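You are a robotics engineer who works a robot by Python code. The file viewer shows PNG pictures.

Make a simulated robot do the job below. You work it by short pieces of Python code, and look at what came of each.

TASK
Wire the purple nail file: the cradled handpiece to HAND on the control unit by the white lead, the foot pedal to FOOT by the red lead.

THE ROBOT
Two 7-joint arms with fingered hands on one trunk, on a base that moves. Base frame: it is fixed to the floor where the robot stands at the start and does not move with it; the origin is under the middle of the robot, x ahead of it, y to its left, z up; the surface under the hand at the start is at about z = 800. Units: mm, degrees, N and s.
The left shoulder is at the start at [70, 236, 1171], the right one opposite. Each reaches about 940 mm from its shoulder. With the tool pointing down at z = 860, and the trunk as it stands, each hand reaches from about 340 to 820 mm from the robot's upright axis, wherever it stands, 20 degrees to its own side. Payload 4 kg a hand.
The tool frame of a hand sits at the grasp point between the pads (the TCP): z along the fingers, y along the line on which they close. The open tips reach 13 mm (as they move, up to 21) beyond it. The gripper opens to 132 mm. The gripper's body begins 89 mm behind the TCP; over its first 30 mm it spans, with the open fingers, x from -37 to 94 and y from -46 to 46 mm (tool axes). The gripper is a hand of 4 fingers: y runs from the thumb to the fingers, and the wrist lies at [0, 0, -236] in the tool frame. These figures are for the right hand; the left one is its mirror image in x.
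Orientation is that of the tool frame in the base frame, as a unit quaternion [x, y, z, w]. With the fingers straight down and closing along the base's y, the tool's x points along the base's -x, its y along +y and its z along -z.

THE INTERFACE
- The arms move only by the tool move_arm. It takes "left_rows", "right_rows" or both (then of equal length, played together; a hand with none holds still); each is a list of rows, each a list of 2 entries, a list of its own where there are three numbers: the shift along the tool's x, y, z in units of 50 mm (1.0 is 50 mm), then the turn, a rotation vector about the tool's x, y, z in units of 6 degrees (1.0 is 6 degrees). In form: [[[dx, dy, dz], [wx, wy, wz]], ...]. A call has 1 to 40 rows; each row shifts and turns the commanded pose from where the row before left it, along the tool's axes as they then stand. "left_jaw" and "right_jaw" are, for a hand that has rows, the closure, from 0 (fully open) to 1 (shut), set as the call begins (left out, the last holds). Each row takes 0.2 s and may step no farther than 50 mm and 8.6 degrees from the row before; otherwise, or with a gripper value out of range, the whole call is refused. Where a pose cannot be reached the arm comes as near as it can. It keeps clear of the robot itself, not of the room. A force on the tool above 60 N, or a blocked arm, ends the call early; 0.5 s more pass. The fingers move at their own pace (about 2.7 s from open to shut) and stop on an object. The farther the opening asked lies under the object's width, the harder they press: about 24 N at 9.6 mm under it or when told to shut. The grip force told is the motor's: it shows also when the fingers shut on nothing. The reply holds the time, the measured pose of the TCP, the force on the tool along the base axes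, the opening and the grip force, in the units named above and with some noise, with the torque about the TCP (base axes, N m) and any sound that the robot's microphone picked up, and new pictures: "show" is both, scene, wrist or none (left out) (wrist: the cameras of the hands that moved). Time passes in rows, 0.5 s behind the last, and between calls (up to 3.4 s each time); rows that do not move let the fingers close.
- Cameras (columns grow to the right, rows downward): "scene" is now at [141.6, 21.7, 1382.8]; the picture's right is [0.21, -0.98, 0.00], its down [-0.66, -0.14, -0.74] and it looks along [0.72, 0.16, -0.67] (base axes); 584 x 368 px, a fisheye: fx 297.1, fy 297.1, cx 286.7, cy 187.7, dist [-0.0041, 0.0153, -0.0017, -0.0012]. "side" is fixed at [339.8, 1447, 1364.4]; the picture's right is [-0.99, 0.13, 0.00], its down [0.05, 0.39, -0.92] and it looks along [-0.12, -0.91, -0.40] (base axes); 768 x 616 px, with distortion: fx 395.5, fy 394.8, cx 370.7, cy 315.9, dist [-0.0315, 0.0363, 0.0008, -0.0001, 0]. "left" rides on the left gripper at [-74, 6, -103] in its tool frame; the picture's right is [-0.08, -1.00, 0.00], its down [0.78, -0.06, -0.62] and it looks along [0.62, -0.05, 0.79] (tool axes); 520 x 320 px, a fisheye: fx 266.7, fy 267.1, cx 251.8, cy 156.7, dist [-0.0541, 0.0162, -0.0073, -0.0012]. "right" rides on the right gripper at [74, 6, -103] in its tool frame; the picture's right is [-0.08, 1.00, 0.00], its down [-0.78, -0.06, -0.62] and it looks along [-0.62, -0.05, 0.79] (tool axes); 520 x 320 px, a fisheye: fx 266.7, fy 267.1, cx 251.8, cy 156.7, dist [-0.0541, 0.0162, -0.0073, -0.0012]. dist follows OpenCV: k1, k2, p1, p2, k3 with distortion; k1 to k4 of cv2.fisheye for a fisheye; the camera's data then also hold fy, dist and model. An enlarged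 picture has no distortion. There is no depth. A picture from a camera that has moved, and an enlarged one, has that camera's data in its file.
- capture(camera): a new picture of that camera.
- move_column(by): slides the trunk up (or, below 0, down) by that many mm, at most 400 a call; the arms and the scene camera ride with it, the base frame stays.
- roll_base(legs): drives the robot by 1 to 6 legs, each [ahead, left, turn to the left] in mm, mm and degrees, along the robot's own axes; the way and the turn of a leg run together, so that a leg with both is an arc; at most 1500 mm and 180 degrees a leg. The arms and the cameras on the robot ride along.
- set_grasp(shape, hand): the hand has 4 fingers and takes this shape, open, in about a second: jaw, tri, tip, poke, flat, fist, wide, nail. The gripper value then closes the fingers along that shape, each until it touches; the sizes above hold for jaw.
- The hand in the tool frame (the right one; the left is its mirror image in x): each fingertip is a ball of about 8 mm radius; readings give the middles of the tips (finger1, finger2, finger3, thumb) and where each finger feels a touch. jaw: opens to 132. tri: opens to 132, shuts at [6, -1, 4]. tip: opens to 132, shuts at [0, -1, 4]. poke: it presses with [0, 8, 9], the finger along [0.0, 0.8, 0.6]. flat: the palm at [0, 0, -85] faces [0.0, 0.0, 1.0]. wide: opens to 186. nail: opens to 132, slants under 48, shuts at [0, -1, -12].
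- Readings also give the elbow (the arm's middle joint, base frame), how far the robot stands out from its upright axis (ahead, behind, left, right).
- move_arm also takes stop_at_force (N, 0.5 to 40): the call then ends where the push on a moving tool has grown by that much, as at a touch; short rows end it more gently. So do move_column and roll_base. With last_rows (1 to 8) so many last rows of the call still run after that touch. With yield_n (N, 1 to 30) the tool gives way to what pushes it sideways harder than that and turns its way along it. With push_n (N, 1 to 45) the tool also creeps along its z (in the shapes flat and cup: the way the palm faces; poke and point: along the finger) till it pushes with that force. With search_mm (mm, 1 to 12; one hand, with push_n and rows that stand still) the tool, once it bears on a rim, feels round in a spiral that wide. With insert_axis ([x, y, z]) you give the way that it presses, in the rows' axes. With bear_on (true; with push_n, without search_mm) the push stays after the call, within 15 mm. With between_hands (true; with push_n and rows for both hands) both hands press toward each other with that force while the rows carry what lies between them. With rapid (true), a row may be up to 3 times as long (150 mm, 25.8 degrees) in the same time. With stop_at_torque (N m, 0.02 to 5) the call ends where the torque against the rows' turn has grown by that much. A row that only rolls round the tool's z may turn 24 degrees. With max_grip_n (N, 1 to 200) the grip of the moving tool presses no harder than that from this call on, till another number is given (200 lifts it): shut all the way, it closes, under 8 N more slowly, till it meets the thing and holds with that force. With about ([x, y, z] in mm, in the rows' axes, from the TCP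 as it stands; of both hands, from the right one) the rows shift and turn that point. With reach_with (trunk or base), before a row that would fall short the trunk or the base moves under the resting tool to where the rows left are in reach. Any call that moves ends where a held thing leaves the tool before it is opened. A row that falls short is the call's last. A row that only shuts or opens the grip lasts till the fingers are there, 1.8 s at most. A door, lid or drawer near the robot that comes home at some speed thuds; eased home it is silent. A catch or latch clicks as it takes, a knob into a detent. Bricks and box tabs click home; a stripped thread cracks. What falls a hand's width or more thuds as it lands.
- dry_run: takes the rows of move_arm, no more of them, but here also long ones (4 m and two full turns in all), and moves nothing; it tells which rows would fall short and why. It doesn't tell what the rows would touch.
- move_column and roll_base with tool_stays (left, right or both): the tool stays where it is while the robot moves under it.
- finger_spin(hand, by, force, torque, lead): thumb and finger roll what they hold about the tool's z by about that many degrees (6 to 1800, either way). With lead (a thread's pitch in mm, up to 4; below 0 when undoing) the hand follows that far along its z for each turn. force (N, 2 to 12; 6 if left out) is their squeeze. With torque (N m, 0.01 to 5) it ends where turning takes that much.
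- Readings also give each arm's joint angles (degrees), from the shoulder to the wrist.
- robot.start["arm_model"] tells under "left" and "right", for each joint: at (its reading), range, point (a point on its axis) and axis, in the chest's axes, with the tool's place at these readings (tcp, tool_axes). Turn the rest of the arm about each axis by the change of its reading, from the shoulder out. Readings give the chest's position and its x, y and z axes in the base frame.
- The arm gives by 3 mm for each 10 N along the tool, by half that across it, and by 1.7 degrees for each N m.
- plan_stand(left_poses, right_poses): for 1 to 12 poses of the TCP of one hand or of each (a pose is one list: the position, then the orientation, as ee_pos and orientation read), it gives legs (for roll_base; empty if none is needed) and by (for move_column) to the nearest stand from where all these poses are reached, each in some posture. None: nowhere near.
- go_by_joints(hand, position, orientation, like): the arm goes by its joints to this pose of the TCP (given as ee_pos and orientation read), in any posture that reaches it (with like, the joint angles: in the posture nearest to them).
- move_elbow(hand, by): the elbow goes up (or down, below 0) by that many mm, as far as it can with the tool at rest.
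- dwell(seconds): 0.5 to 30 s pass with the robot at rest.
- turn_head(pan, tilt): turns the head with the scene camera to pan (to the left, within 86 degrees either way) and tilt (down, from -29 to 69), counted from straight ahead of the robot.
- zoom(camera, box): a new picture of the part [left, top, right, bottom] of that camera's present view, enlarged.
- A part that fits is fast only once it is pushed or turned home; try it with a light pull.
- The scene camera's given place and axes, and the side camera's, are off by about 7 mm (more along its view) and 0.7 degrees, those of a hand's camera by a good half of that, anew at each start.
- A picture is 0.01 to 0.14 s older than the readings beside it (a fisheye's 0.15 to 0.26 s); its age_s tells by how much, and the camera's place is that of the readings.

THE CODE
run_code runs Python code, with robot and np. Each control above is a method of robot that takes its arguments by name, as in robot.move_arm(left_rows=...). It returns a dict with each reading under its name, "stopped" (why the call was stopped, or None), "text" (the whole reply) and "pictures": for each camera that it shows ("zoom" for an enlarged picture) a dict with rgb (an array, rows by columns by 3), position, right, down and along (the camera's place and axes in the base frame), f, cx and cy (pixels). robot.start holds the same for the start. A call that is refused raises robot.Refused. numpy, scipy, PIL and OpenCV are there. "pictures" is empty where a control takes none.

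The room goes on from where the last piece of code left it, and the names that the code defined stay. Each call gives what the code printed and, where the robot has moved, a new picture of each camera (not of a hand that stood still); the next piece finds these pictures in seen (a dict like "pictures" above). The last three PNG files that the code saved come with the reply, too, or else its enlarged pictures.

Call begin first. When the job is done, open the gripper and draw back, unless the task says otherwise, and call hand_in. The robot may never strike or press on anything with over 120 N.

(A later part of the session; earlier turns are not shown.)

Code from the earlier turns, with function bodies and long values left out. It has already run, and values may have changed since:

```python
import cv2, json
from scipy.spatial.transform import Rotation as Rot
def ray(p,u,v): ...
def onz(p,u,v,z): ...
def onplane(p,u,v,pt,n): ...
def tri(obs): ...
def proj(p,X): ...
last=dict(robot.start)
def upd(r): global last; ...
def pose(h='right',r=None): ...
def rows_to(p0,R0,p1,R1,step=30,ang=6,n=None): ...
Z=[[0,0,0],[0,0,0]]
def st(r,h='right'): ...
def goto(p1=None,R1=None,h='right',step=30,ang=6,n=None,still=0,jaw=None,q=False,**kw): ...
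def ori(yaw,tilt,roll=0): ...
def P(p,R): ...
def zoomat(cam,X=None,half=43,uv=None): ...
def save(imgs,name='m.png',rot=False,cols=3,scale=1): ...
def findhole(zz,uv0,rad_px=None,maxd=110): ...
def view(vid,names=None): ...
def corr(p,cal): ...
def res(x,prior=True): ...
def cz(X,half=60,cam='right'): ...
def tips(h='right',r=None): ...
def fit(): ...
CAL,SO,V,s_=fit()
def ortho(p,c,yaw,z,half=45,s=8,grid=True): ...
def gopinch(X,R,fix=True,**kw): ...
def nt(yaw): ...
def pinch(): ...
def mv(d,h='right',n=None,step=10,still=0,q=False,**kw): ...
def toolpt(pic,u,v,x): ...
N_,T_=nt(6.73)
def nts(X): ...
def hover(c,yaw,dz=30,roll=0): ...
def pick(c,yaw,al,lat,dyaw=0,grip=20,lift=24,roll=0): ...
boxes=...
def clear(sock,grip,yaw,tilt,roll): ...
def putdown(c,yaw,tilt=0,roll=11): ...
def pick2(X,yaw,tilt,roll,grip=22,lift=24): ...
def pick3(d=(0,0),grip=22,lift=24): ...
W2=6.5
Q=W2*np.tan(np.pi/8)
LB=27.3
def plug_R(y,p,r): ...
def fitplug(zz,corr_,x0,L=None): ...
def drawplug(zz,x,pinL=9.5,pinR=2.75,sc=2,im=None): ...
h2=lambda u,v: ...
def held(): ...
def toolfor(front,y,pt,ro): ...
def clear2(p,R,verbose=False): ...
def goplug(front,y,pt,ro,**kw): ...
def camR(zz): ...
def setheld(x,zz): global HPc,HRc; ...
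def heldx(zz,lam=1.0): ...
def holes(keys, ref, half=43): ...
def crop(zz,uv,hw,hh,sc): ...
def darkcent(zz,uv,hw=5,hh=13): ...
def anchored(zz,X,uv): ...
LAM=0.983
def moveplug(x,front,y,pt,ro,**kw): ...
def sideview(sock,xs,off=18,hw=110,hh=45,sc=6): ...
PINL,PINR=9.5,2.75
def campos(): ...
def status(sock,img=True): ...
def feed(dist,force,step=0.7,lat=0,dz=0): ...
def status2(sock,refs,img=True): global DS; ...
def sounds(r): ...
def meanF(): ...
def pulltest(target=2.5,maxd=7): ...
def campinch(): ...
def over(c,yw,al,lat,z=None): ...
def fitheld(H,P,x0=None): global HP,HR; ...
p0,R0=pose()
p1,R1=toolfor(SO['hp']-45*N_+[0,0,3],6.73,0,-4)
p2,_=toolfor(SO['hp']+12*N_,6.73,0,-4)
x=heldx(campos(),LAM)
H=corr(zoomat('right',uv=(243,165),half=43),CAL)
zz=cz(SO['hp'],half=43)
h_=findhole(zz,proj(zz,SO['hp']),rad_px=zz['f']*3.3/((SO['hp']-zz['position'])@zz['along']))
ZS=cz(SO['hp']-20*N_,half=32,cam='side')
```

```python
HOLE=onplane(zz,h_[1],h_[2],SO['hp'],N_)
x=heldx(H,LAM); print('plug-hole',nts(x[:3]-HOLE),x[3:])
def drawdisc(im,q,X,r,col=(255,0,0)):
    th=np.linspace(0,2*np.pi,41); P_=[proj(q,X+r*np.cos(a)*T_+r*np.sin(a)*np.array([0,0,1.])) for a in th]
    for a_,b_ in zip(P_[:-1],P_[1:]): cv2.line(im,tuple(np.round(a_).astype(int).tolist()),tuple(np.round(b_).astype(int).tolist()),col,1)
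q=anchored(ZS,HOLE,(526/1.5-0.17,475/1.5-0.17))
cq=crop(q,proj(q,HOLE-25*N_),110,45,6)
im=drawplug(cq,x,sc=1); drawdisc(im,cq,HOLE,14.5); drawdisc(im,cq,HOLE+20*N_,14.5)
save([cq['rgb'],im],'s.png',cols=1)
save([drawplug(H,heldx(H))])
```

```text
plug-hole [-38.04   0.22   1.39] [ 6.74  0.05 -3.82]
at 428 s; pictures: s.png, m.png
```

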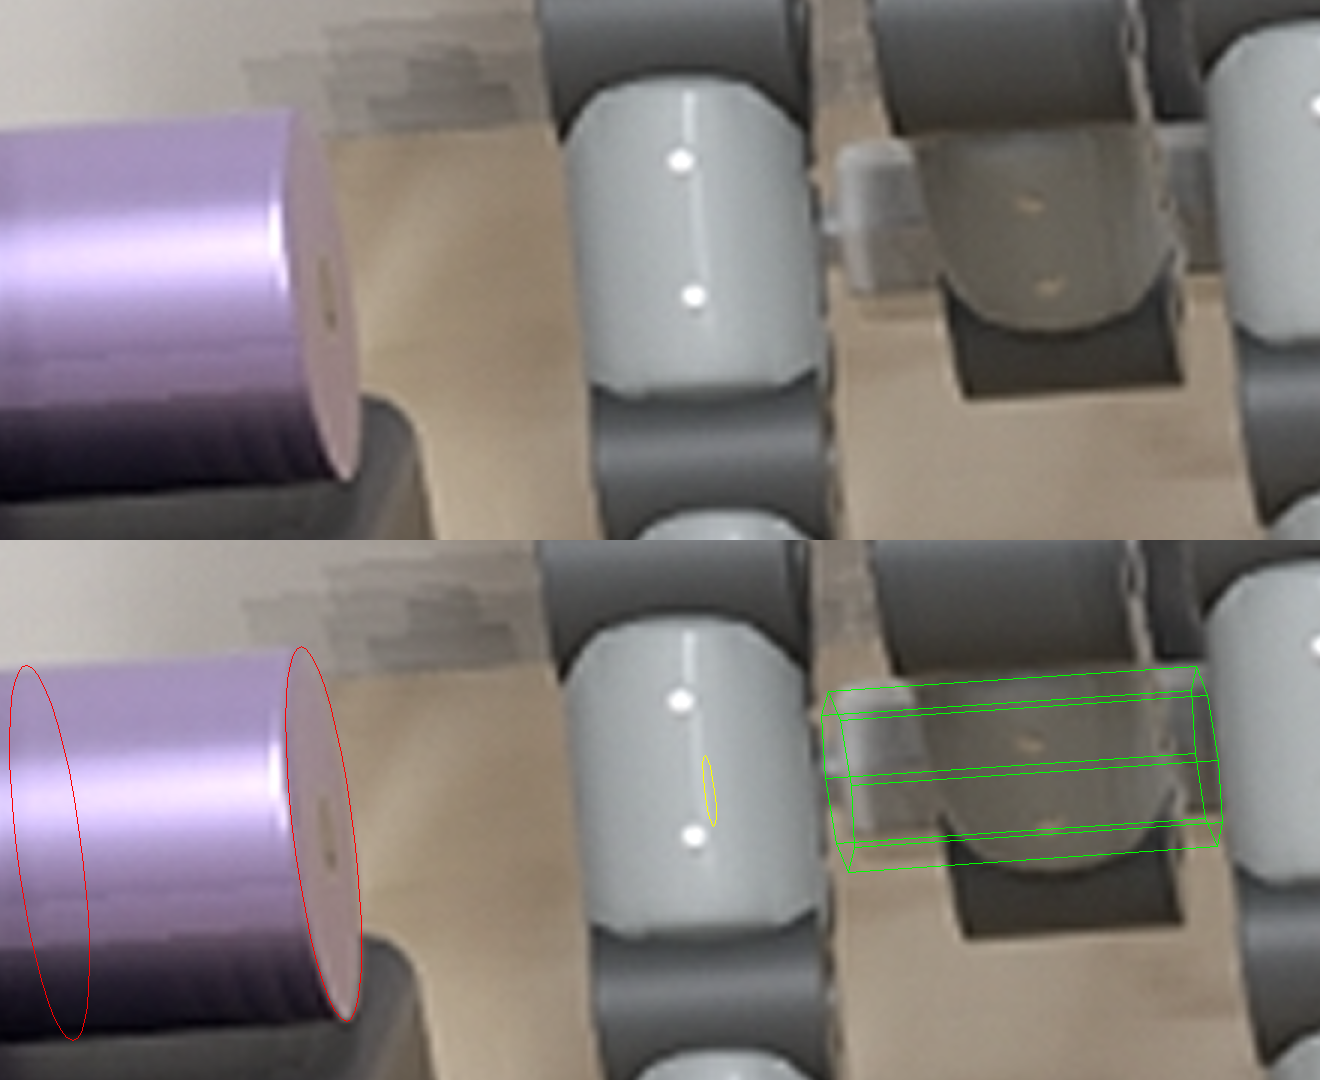

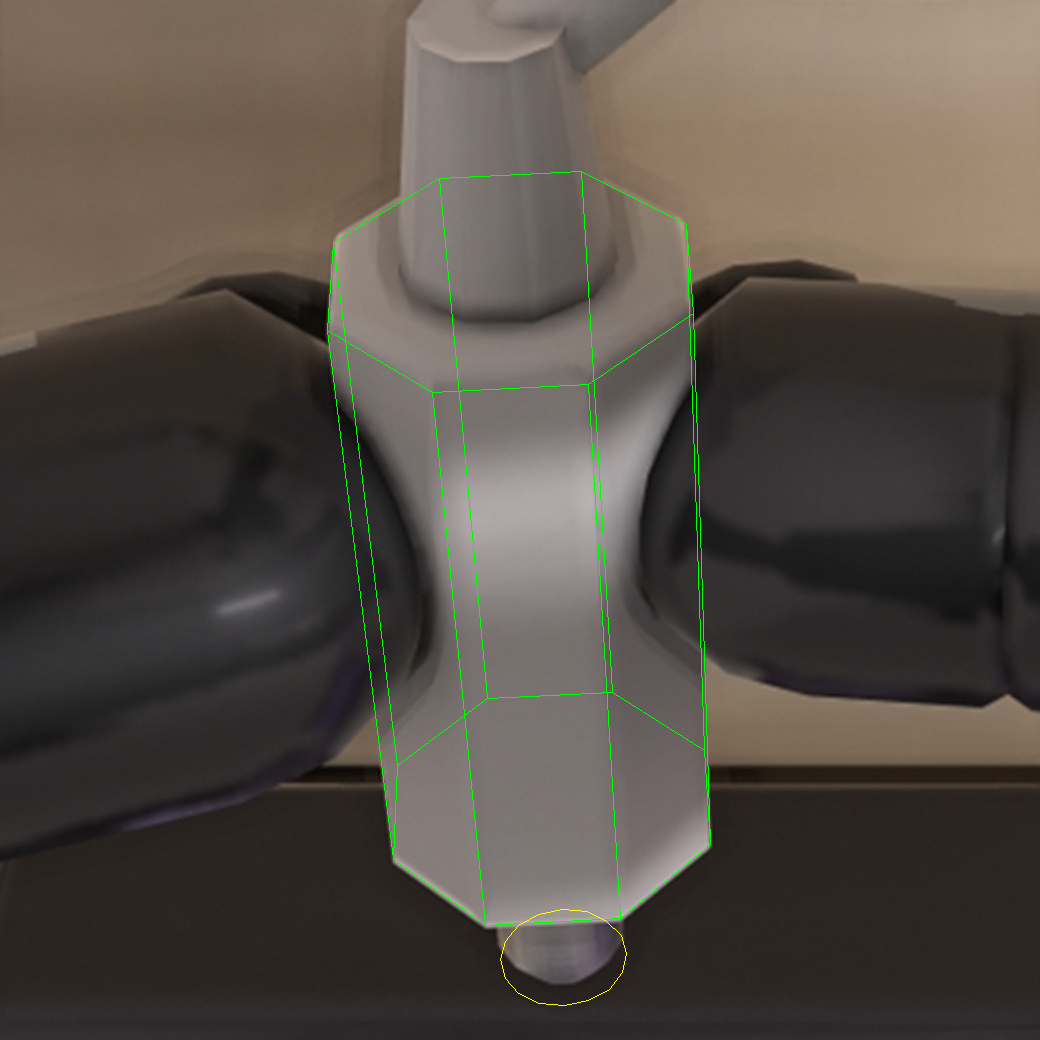

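```python
o_,d_=ray(zz,h_[1],h_[2]); HOLE=HOLE+1.35*d_; print(nts(x[:3]-HOLE))
r=moveplug(x,HOLE-15*N_,6.73,0,-4,step=3,ang=1,stop_at_force=3)
upd(robot.dwell(seconds=1.2))
def hpcheck(expect_n,side_uv=None):
    global x,H,HOLE
    H=corr(zoomat('right',uv=(243,180),half=43),CAL); x=heldx(H,LAM)
    h_=findhole(H,proj(H,x[:3]+expect_n*N_),rad_px=H['f']*3.3/135); print(h_)
    if h_:
        HOLE=onplane(H,h_[1],h_[2],x[:3]+expect_n*N_,N_); print('plug-hole',nts(x[:3]-HOLE),x[3:])
    else: HOLE=x[:3]+expect_n*N_
    save([drawplug(H,heldx(H))])
    ZS=cz(SO['hp']-20*N_,half=32,cam='side')
    q=anchored(ZS,HOLE,proj(ZS,SO['hp'])+HPOFF)
    cq=crop(q,proj(q,HOLE-15*N_),110,45,6)
    im=drawplug(cq,x,sc=1); drawdisc(im,cq,HOLE,14.5); drawdisc(im,cq,HOLE+20*N_,14.5)
    save([cq['rgb'],im],'s.png',cols=1)
HPOFF=np.array([526/1.5-0.17,475/1.5-0.17])-proj(ZS,SO['hp'])
hpcheck(15)
```

```text
[-39.15   0.31   2.16]
t 430.4 stop None pos [ 802.8 -320.5  830. ] q [-0.08, 0.996, -0.022, 0.008] F [0.6, -0.3, -0.5] open 7.1 gf 22.4
(np.float64(4.88517109319899), np.float64(285.20181468243055), np.float64(431.46054440472915), np.float64(36.09811955840256), np.float64(32.77440601596771))
plug-hole [-15.    -0.09  -0.57] [ 6.75 -0.19 -4.28]
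at 432 s; pictures: scene, right, side, m.png, s.png
```

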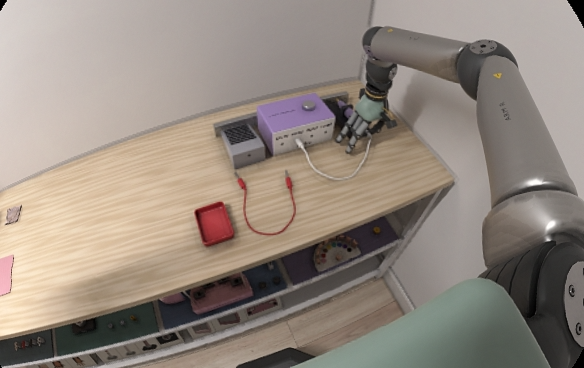

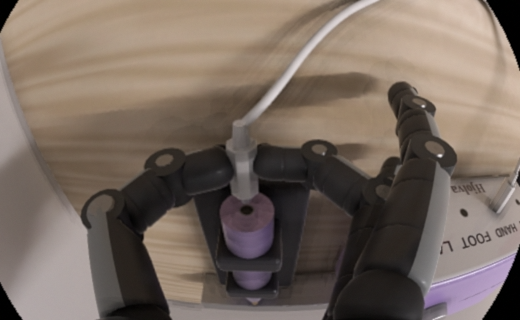

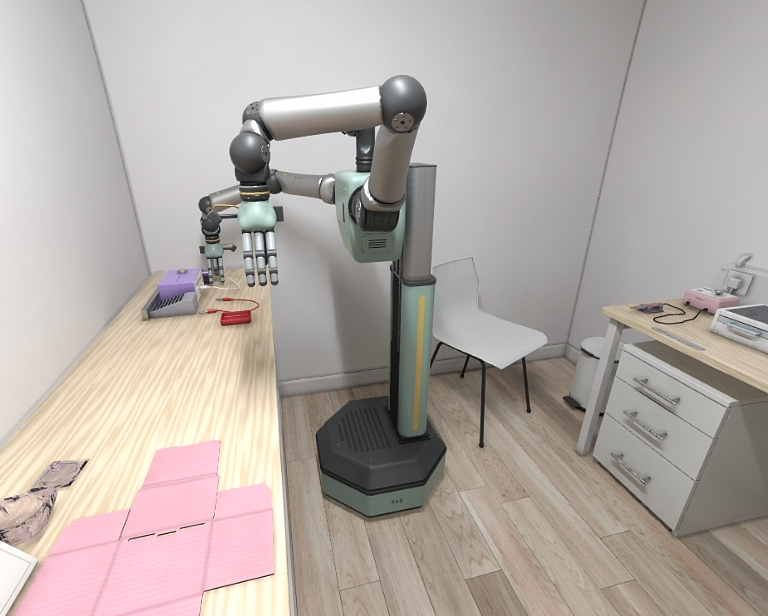

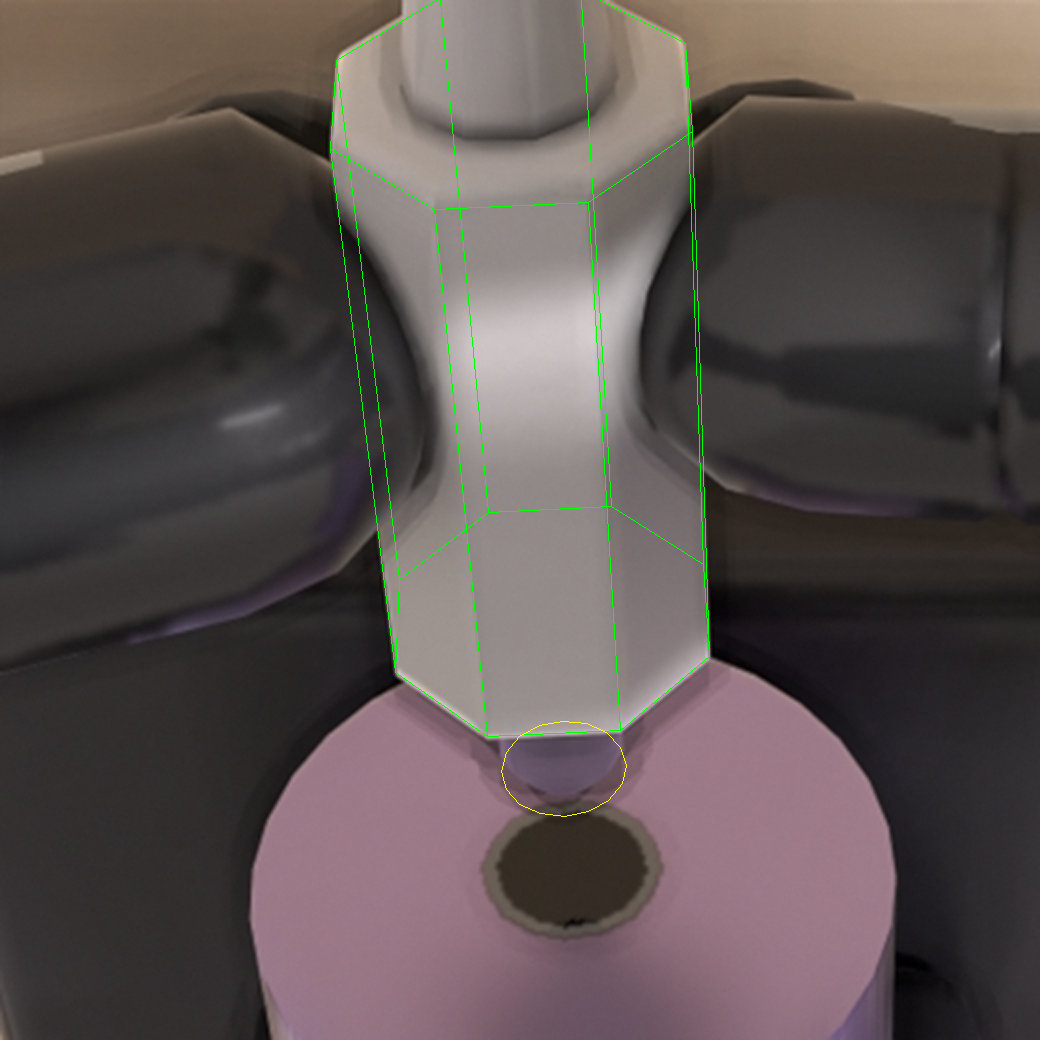

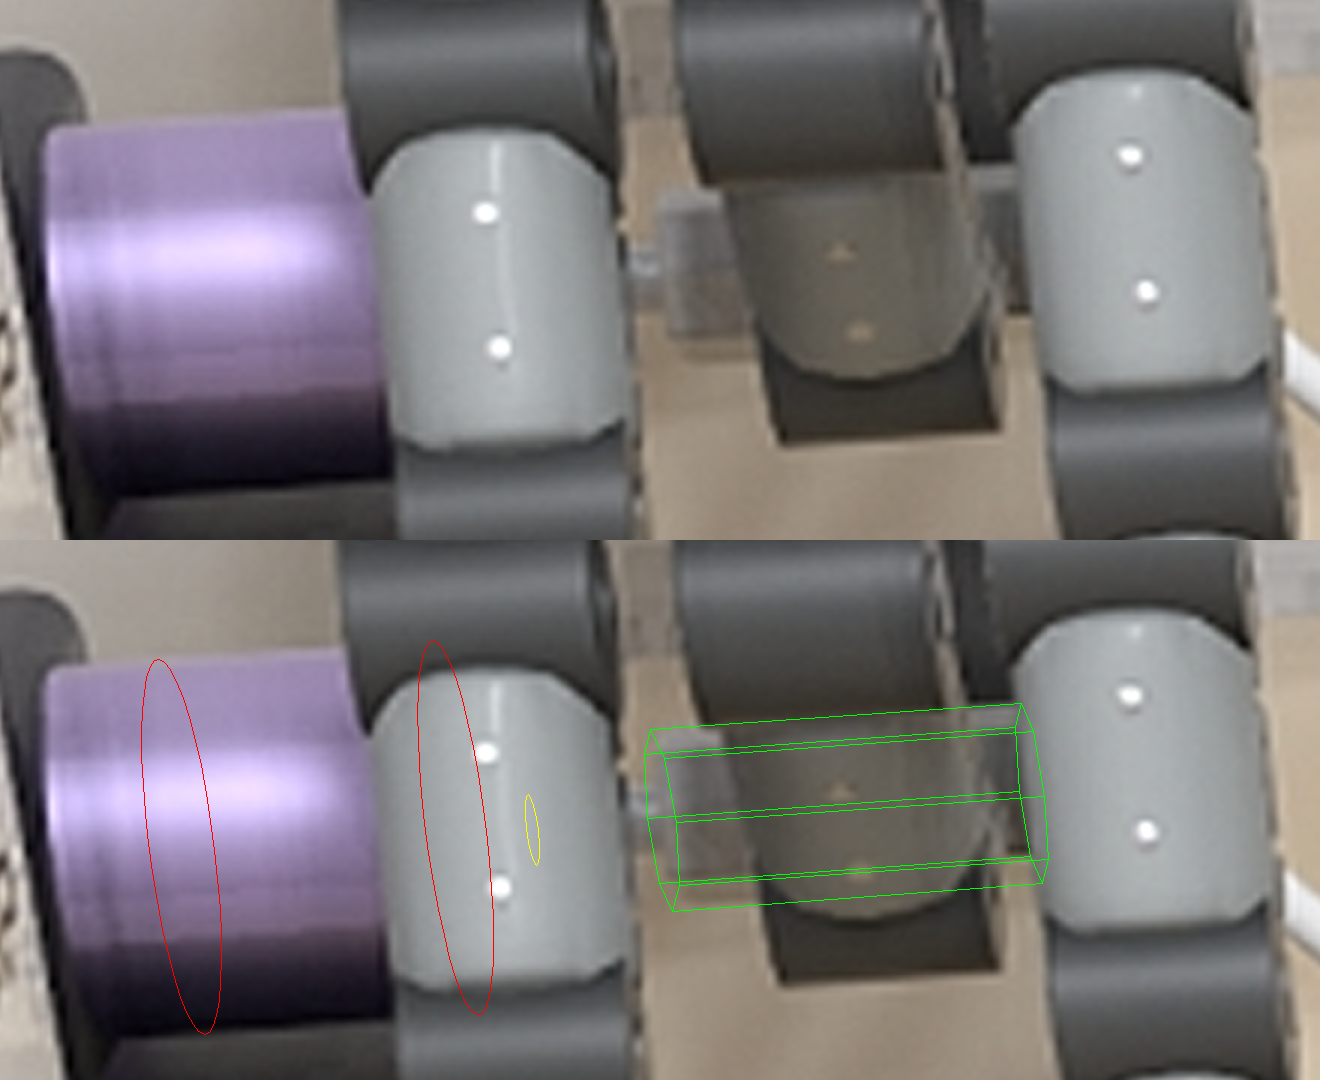

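```python
r=feed(12,3.5,step=0.6,dz=0.2); print(sounds(r),meanF(),last['right_torque'],last.get('right_touch'))
H=corr(zoomat('right',uv=(243,180),half=43),CAL)
save([drawplug(H,heldx(H))])
ZS=cz(SO['hp']-20*N_,half=32,cam='side'); save([crop(ZS,proj(ZS,SO['hp']-5*N_),130,60,5)],'s.png')
```

```text
t 435.7 stop stopped in row 18 (right hand): the force on the tool changed by as much as was asked; the commanded pose now lies on the row's line, as far along as the tool got pos [ 812.5 -320.1  831. ] q [-0.08, 0.996, -0.022, 0.008] F [-1.1, 0.5, -0.8] open 7.0 gf 22.1
{} [-0.75 -0.01 -0.25] [0.0, 0.0, 0.0] [None, [0.1, 5.0, -12.6], None, [0.4, -7.7, -13.3]]
at 436 s; pictures: scene, right, side, m.png, s.png
```

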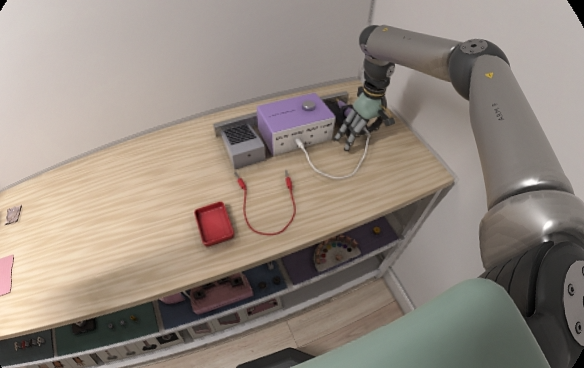

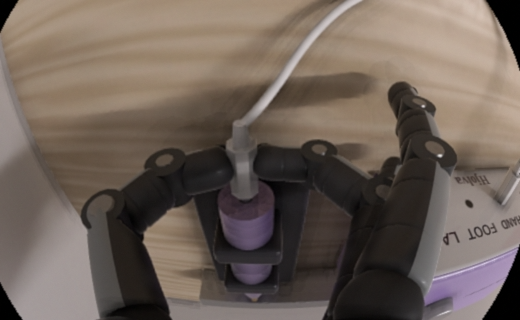

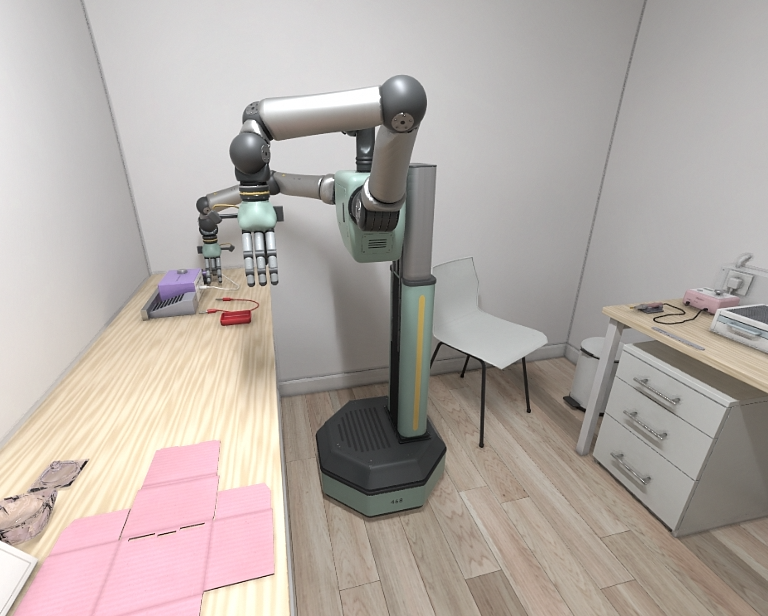

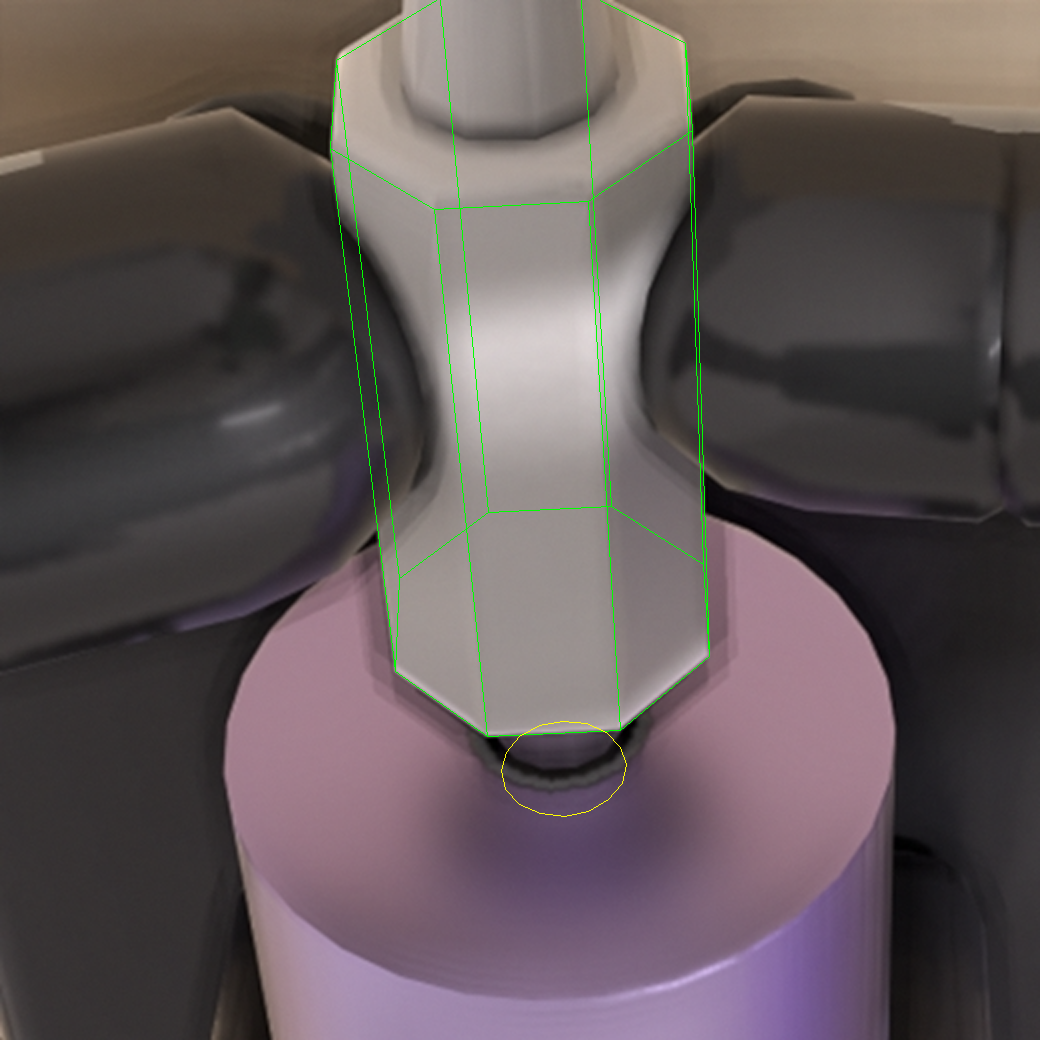

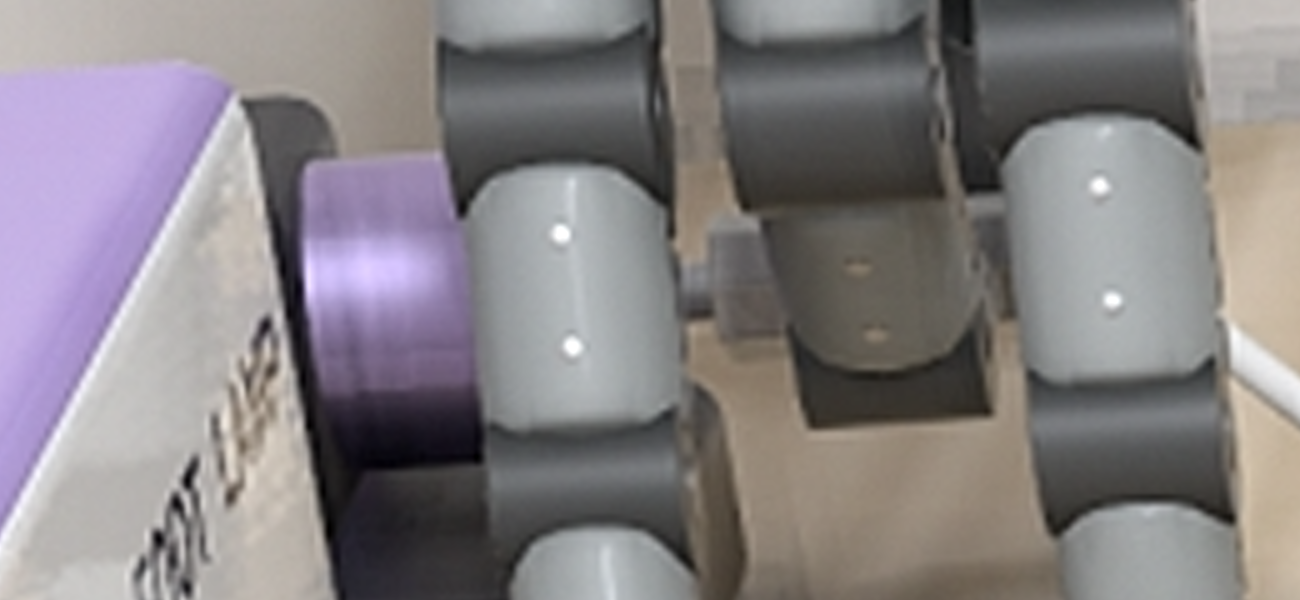

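```python
def pushhome(dist,force):
    r=feed(dist,force,step=0.5); print(sounds(r),meanF(),last['right_torque'],last.get('right_touch'),last['right_joint angles'])
    H=corr(zoomat('right',uv=(243,180),half=43),CAL)
    save([drawplug(H,heldx(H),pinL=PINL,pinR=PINR)]); return r
r=pushhome(16,16)
ZS=cz(SO['hp']-20*N_,half=32,cam='side'); save([crop(ZS,proj(ZS,SO['hp']-5*N_),130,60,5)],'s.png')
```

```text
t 443.2 stop None pos [ 826.9 -317.9  830.2] q [-0.082, 0.996, -0.022, 0.008] F [-7.2, -1.1, -0.1] open 7.0 gf 21.7
{} [-7.5  -0.77  0.39] [0.09, -0.06, 0.22] [None, [-0.4, 5.8, -11.6], [-29.0, 81.8, -1.0], [0.4, -8.2, -13.0]] [97.3, 35.3, -129.8, 43.8, -67.5, 26.7, 8.4]
at 444 s; pictures: scene, right, side, m.png, s.png
```

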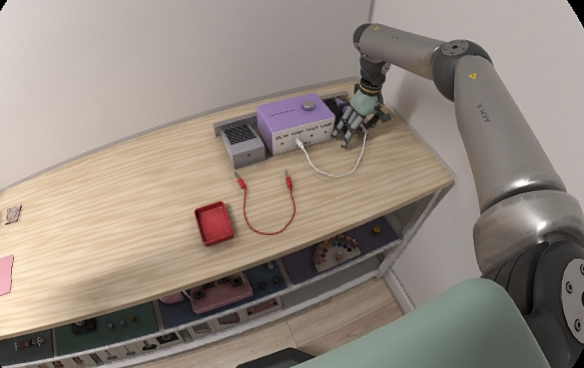

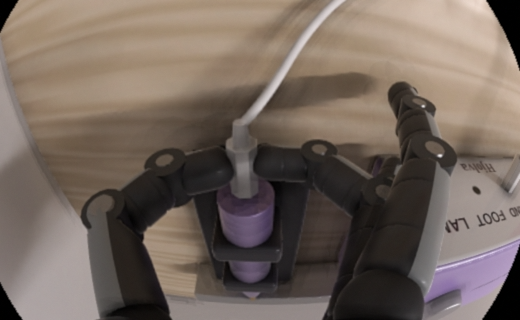

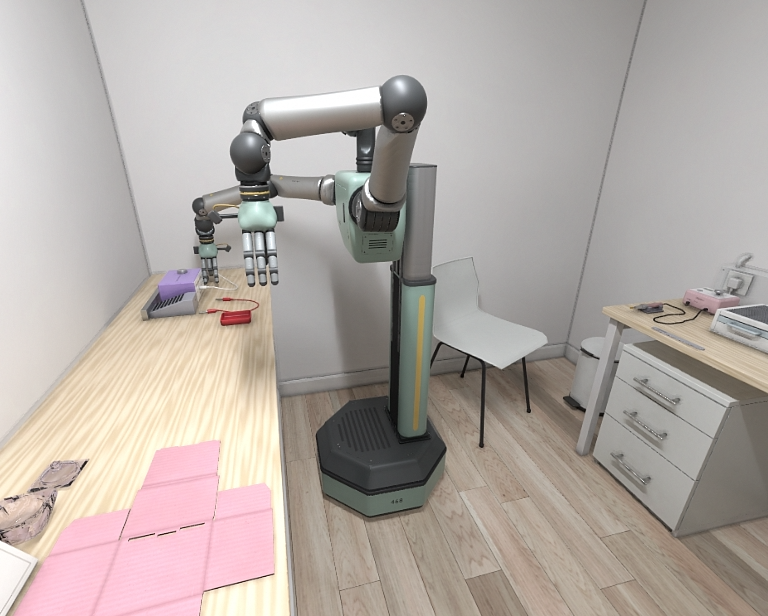

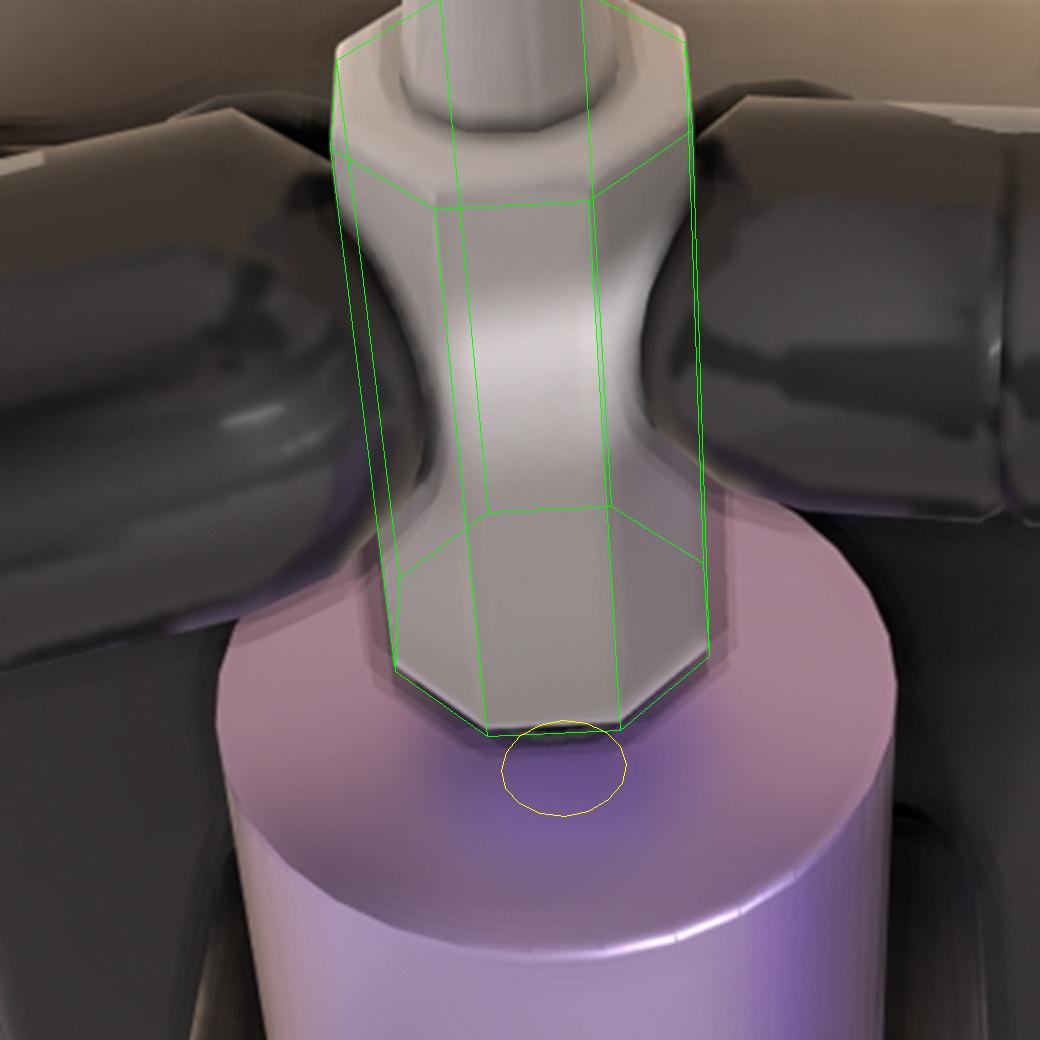

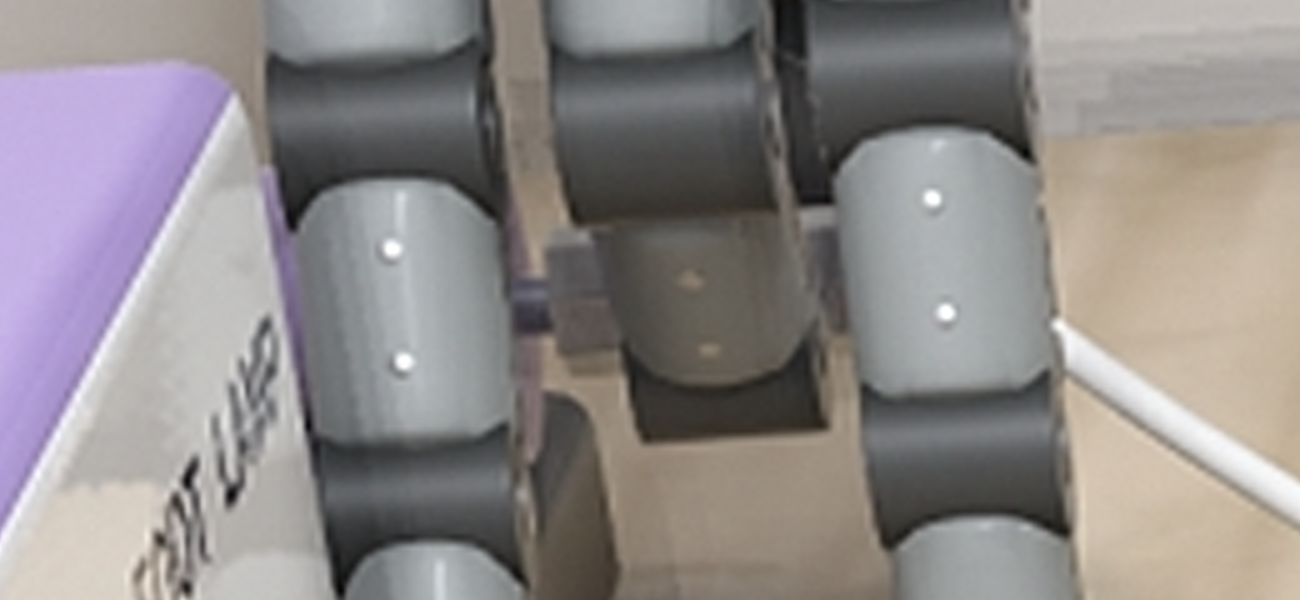

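```python
r=mv(-3*N_,step=0.6); print(meanF(),last['right_torque'],last.get('right_touch'))
r=upd(robot.move_arm(right_rows=[Z]*4,max_grip_n=7,right_jaw=1.0)); st(r)
p,R=pose(); piv=p+R.apply([0,-2,-11.5]); dR=Rot.from_euler('z',8,degrees=True)
r=goto(piv+dR.apply(p-piv),dR*R,n=10,stop_at_force=6); print(meanF(),last['right_torque'],last.get('right_touch'))
H=corr(zoomat('right',uv=(243,190),half=80),CAL)
save([H['rgb'][::-1,::-1],ortho(H,heldx(H,LAM)[:3]+10*N_,6.73,840.5,half=55,s=6)])
```

```text
t 444.8 stop None pos [ 826.5 -317.7  829.8] q [-0.083, 0.996, -0.021, 0.01] F [-0.4, -2.0, 1.2] open 6.9 gf 21.5
[-0.66 -1.97  0.46] [0.05, 0.05, 0.14] [None, [0.6, 4.2, -12.2], [-29.2, 82.4, -0.9], [0.1, -7.6, -13.2]]
t 446.6 stop None pos [ 826.1 -317.5  829.1] q [-0.083, 0.996, -0.021, 0.009] F [1.7, -1.8, 0.4] open 7.3 gf 7.3
t 449.1 stop None pos [ 826.5 -318.4  829.2] q [-0.149, 0.989, -0.021, 0.01] F [0.8, -1.3, 0.9] open 7.3 gf 7.2
[ 0.09 -2.18  0.48] [0.01, 0.01, -0.05] [None, [1.1, 4.8, -11.4], None, [-0.9, -9.6, -12.2]]
at 450 s; pictures: scene, right, side, m.png
```

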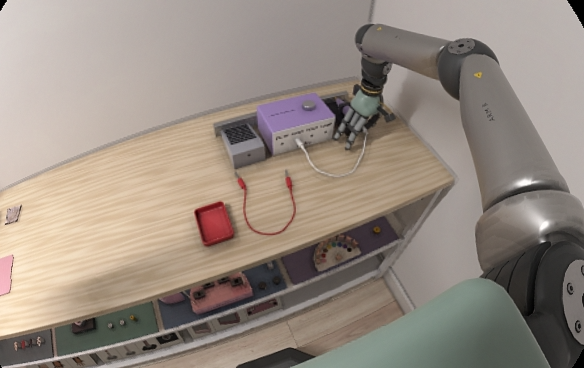

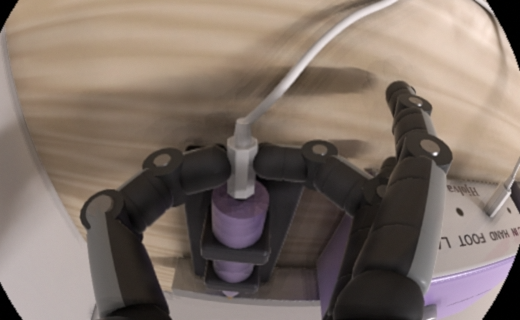

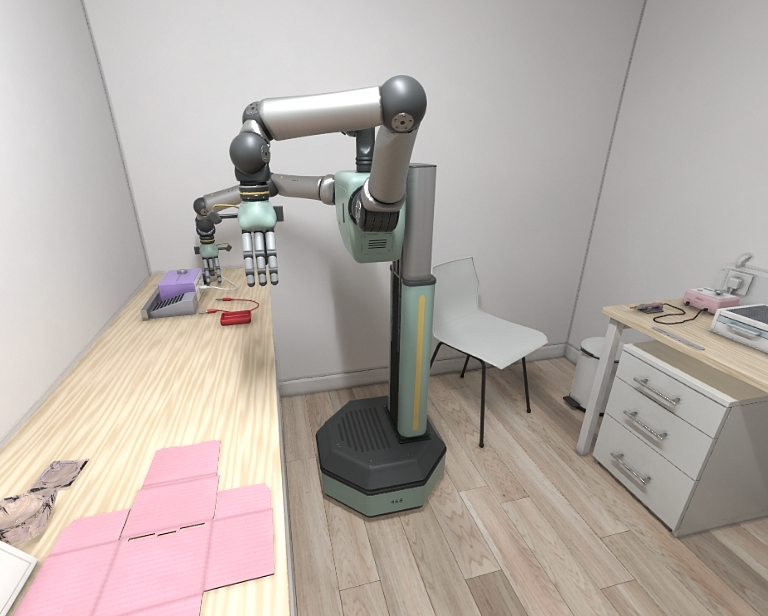

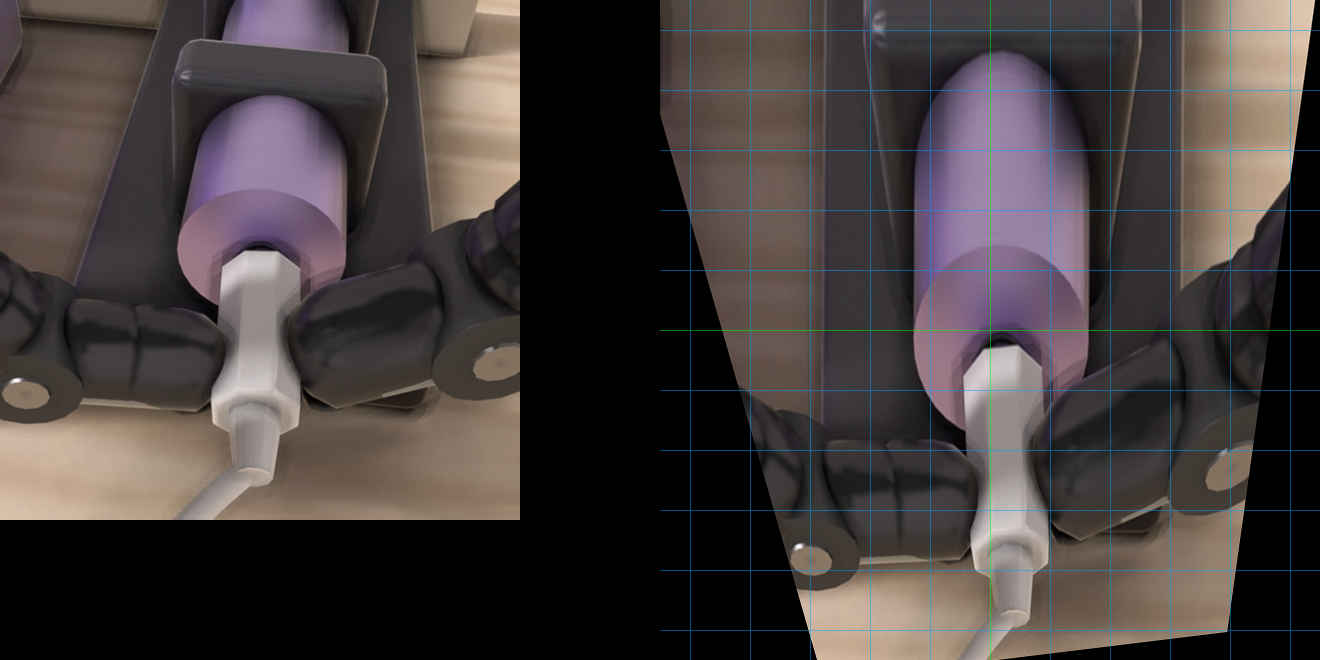

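```python
r=mv(0.7*T_,n=2,still=2); print(meanF())
r=upd(robot.move_arm(right_rows=[Z]*4,max_grip_n=20,right_jaw=1.0)); st(r); print(meanF(),r['right_fingertips'])
r=pushhome(13,16)
ZS=cz(SO['hp']-20*N_,half=32,cam='side'); save([crop(ZS,proj(ZS,SO['hp']-5*N_),130,60,5)],'s.png')
```

```text
t 450.5 stop None pos [ 826.4 -317.7  829. ] q [-0.148, 0.989, -0.02, 0.011] F [-0.4, -2.3, 1.1] open 7.3 gf 6.5
[-0.2  -2.96  0.6 ]
t 452.0 stop None pos [ 826.3 -317.7  828.8] q [-0.148, 0.989, -0.02, 0.01] F [1.1, -2.6, 0.1] open 6.5 gf 19.8
[ 0.07 -2.97  0.09] [[23.3, 79.0, 3.0], [0.8, 9.5, -10.5], [-22.8, 85.6, 1.3], [0.6, -15.3, -13.5]]
t 456.9 stop stopped in row 19 (right hand): the force on the tool changed by as much as was asked; the commanded pose now lies on the row's line, as far along as the tool got pos [ 829.8 -316.   828.7] q [-0.148, 0.989, -0.021, 0.009] F [-0.3, -1.9, 0.1] open 6.4 gf 20.3
['heard: snap']
{'heard': 'snap'} [-0.69 -1.75  0.19] [0.05, -0.02, -0.04] [None, [0.8, 6.1, -11.5], None, [-0.5, -8.0, -12.9]] [97.8, 35.1, -131.0, 44.2, -66.4, 27.5, 2.0]
at 458 s; pictures: scene, right, side, m.png, s.png
```

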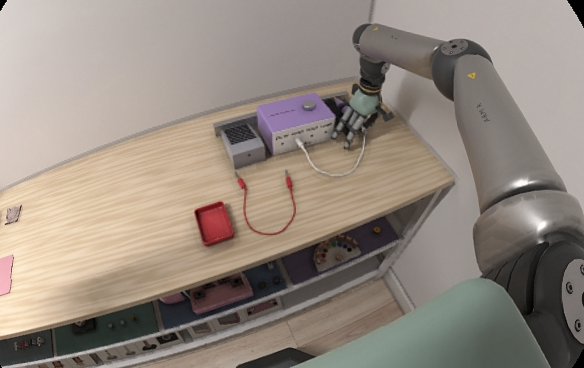

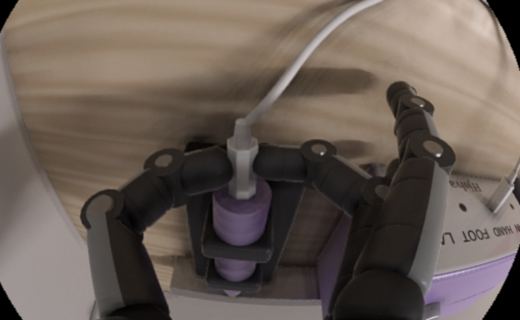

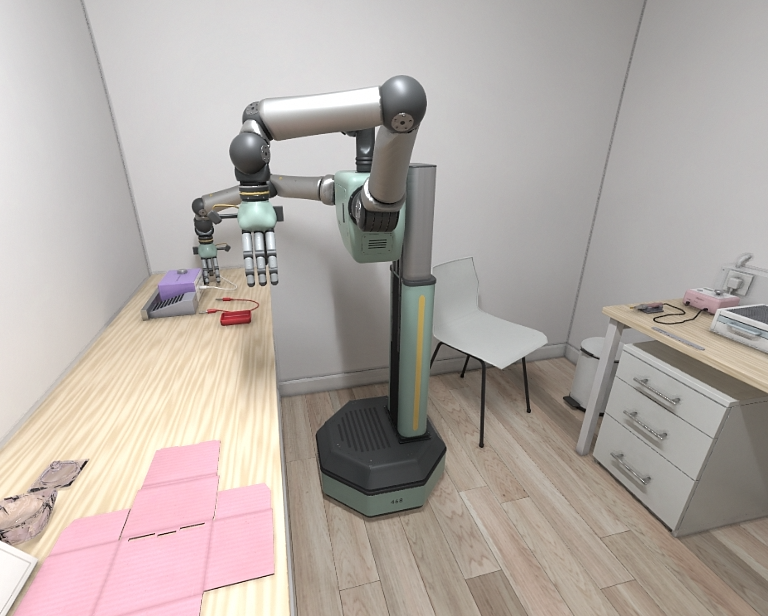

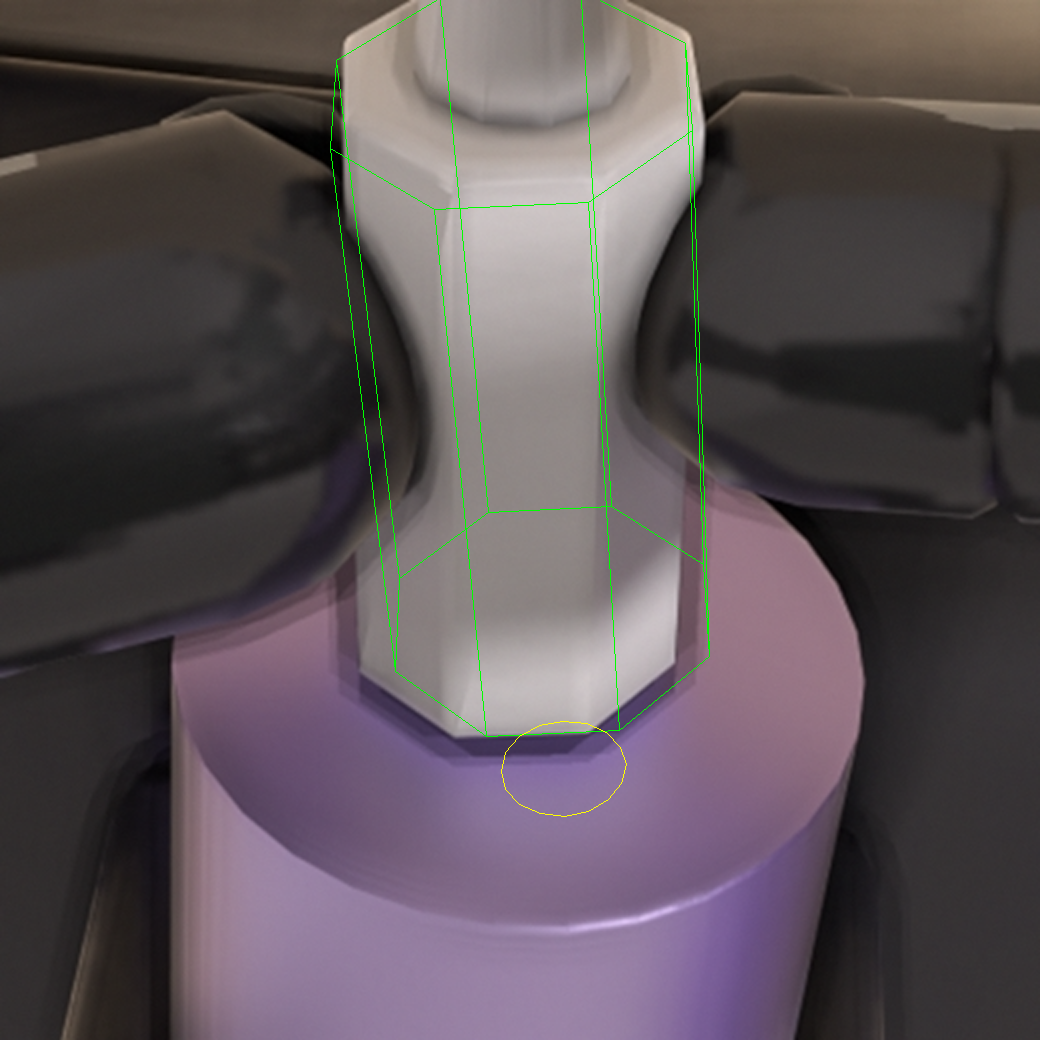

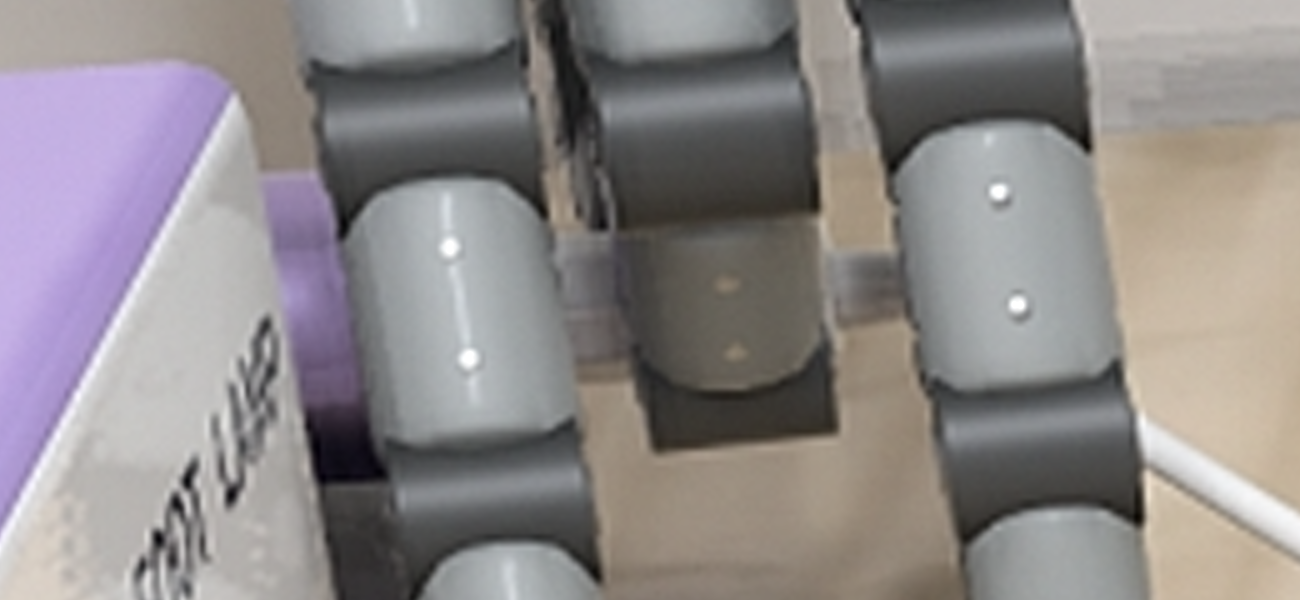

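```python
r=mv(-0.3*T_,n=1,q=True)
r=pushhome(10,15)
r=upd(robot.dwell(seconds=0.5))
H=corr(zoomat('right',uv=(243,190),half=80),CAL)
save([H['rgb'][::-1,::-1]],'s.png')
```

```text
t 462.0 stop stopped in row 18 (right hand): the force on the tool changed by as much as was asked; the commanded pose now lies on the row's line, as far along as the tool got pos [ 831.9 -317.   829.9] q [-0.147, 0.989, -0.023, 0.01] F [-7.2, -0.1, 0.3] open 6.6 gf 19.9
{} [-6.09  0.84  0.9 ] [0.0, -0.06, -0.06] [None, [0.0, 4.9, -12.1], None, [-1.3, -8.6, -13.5]] [97.1, 34.1, -131.3, 42.1, -66.5, 28.5, 1.2]
at 463 s; pictures: scene, side, m.png, s.png
```

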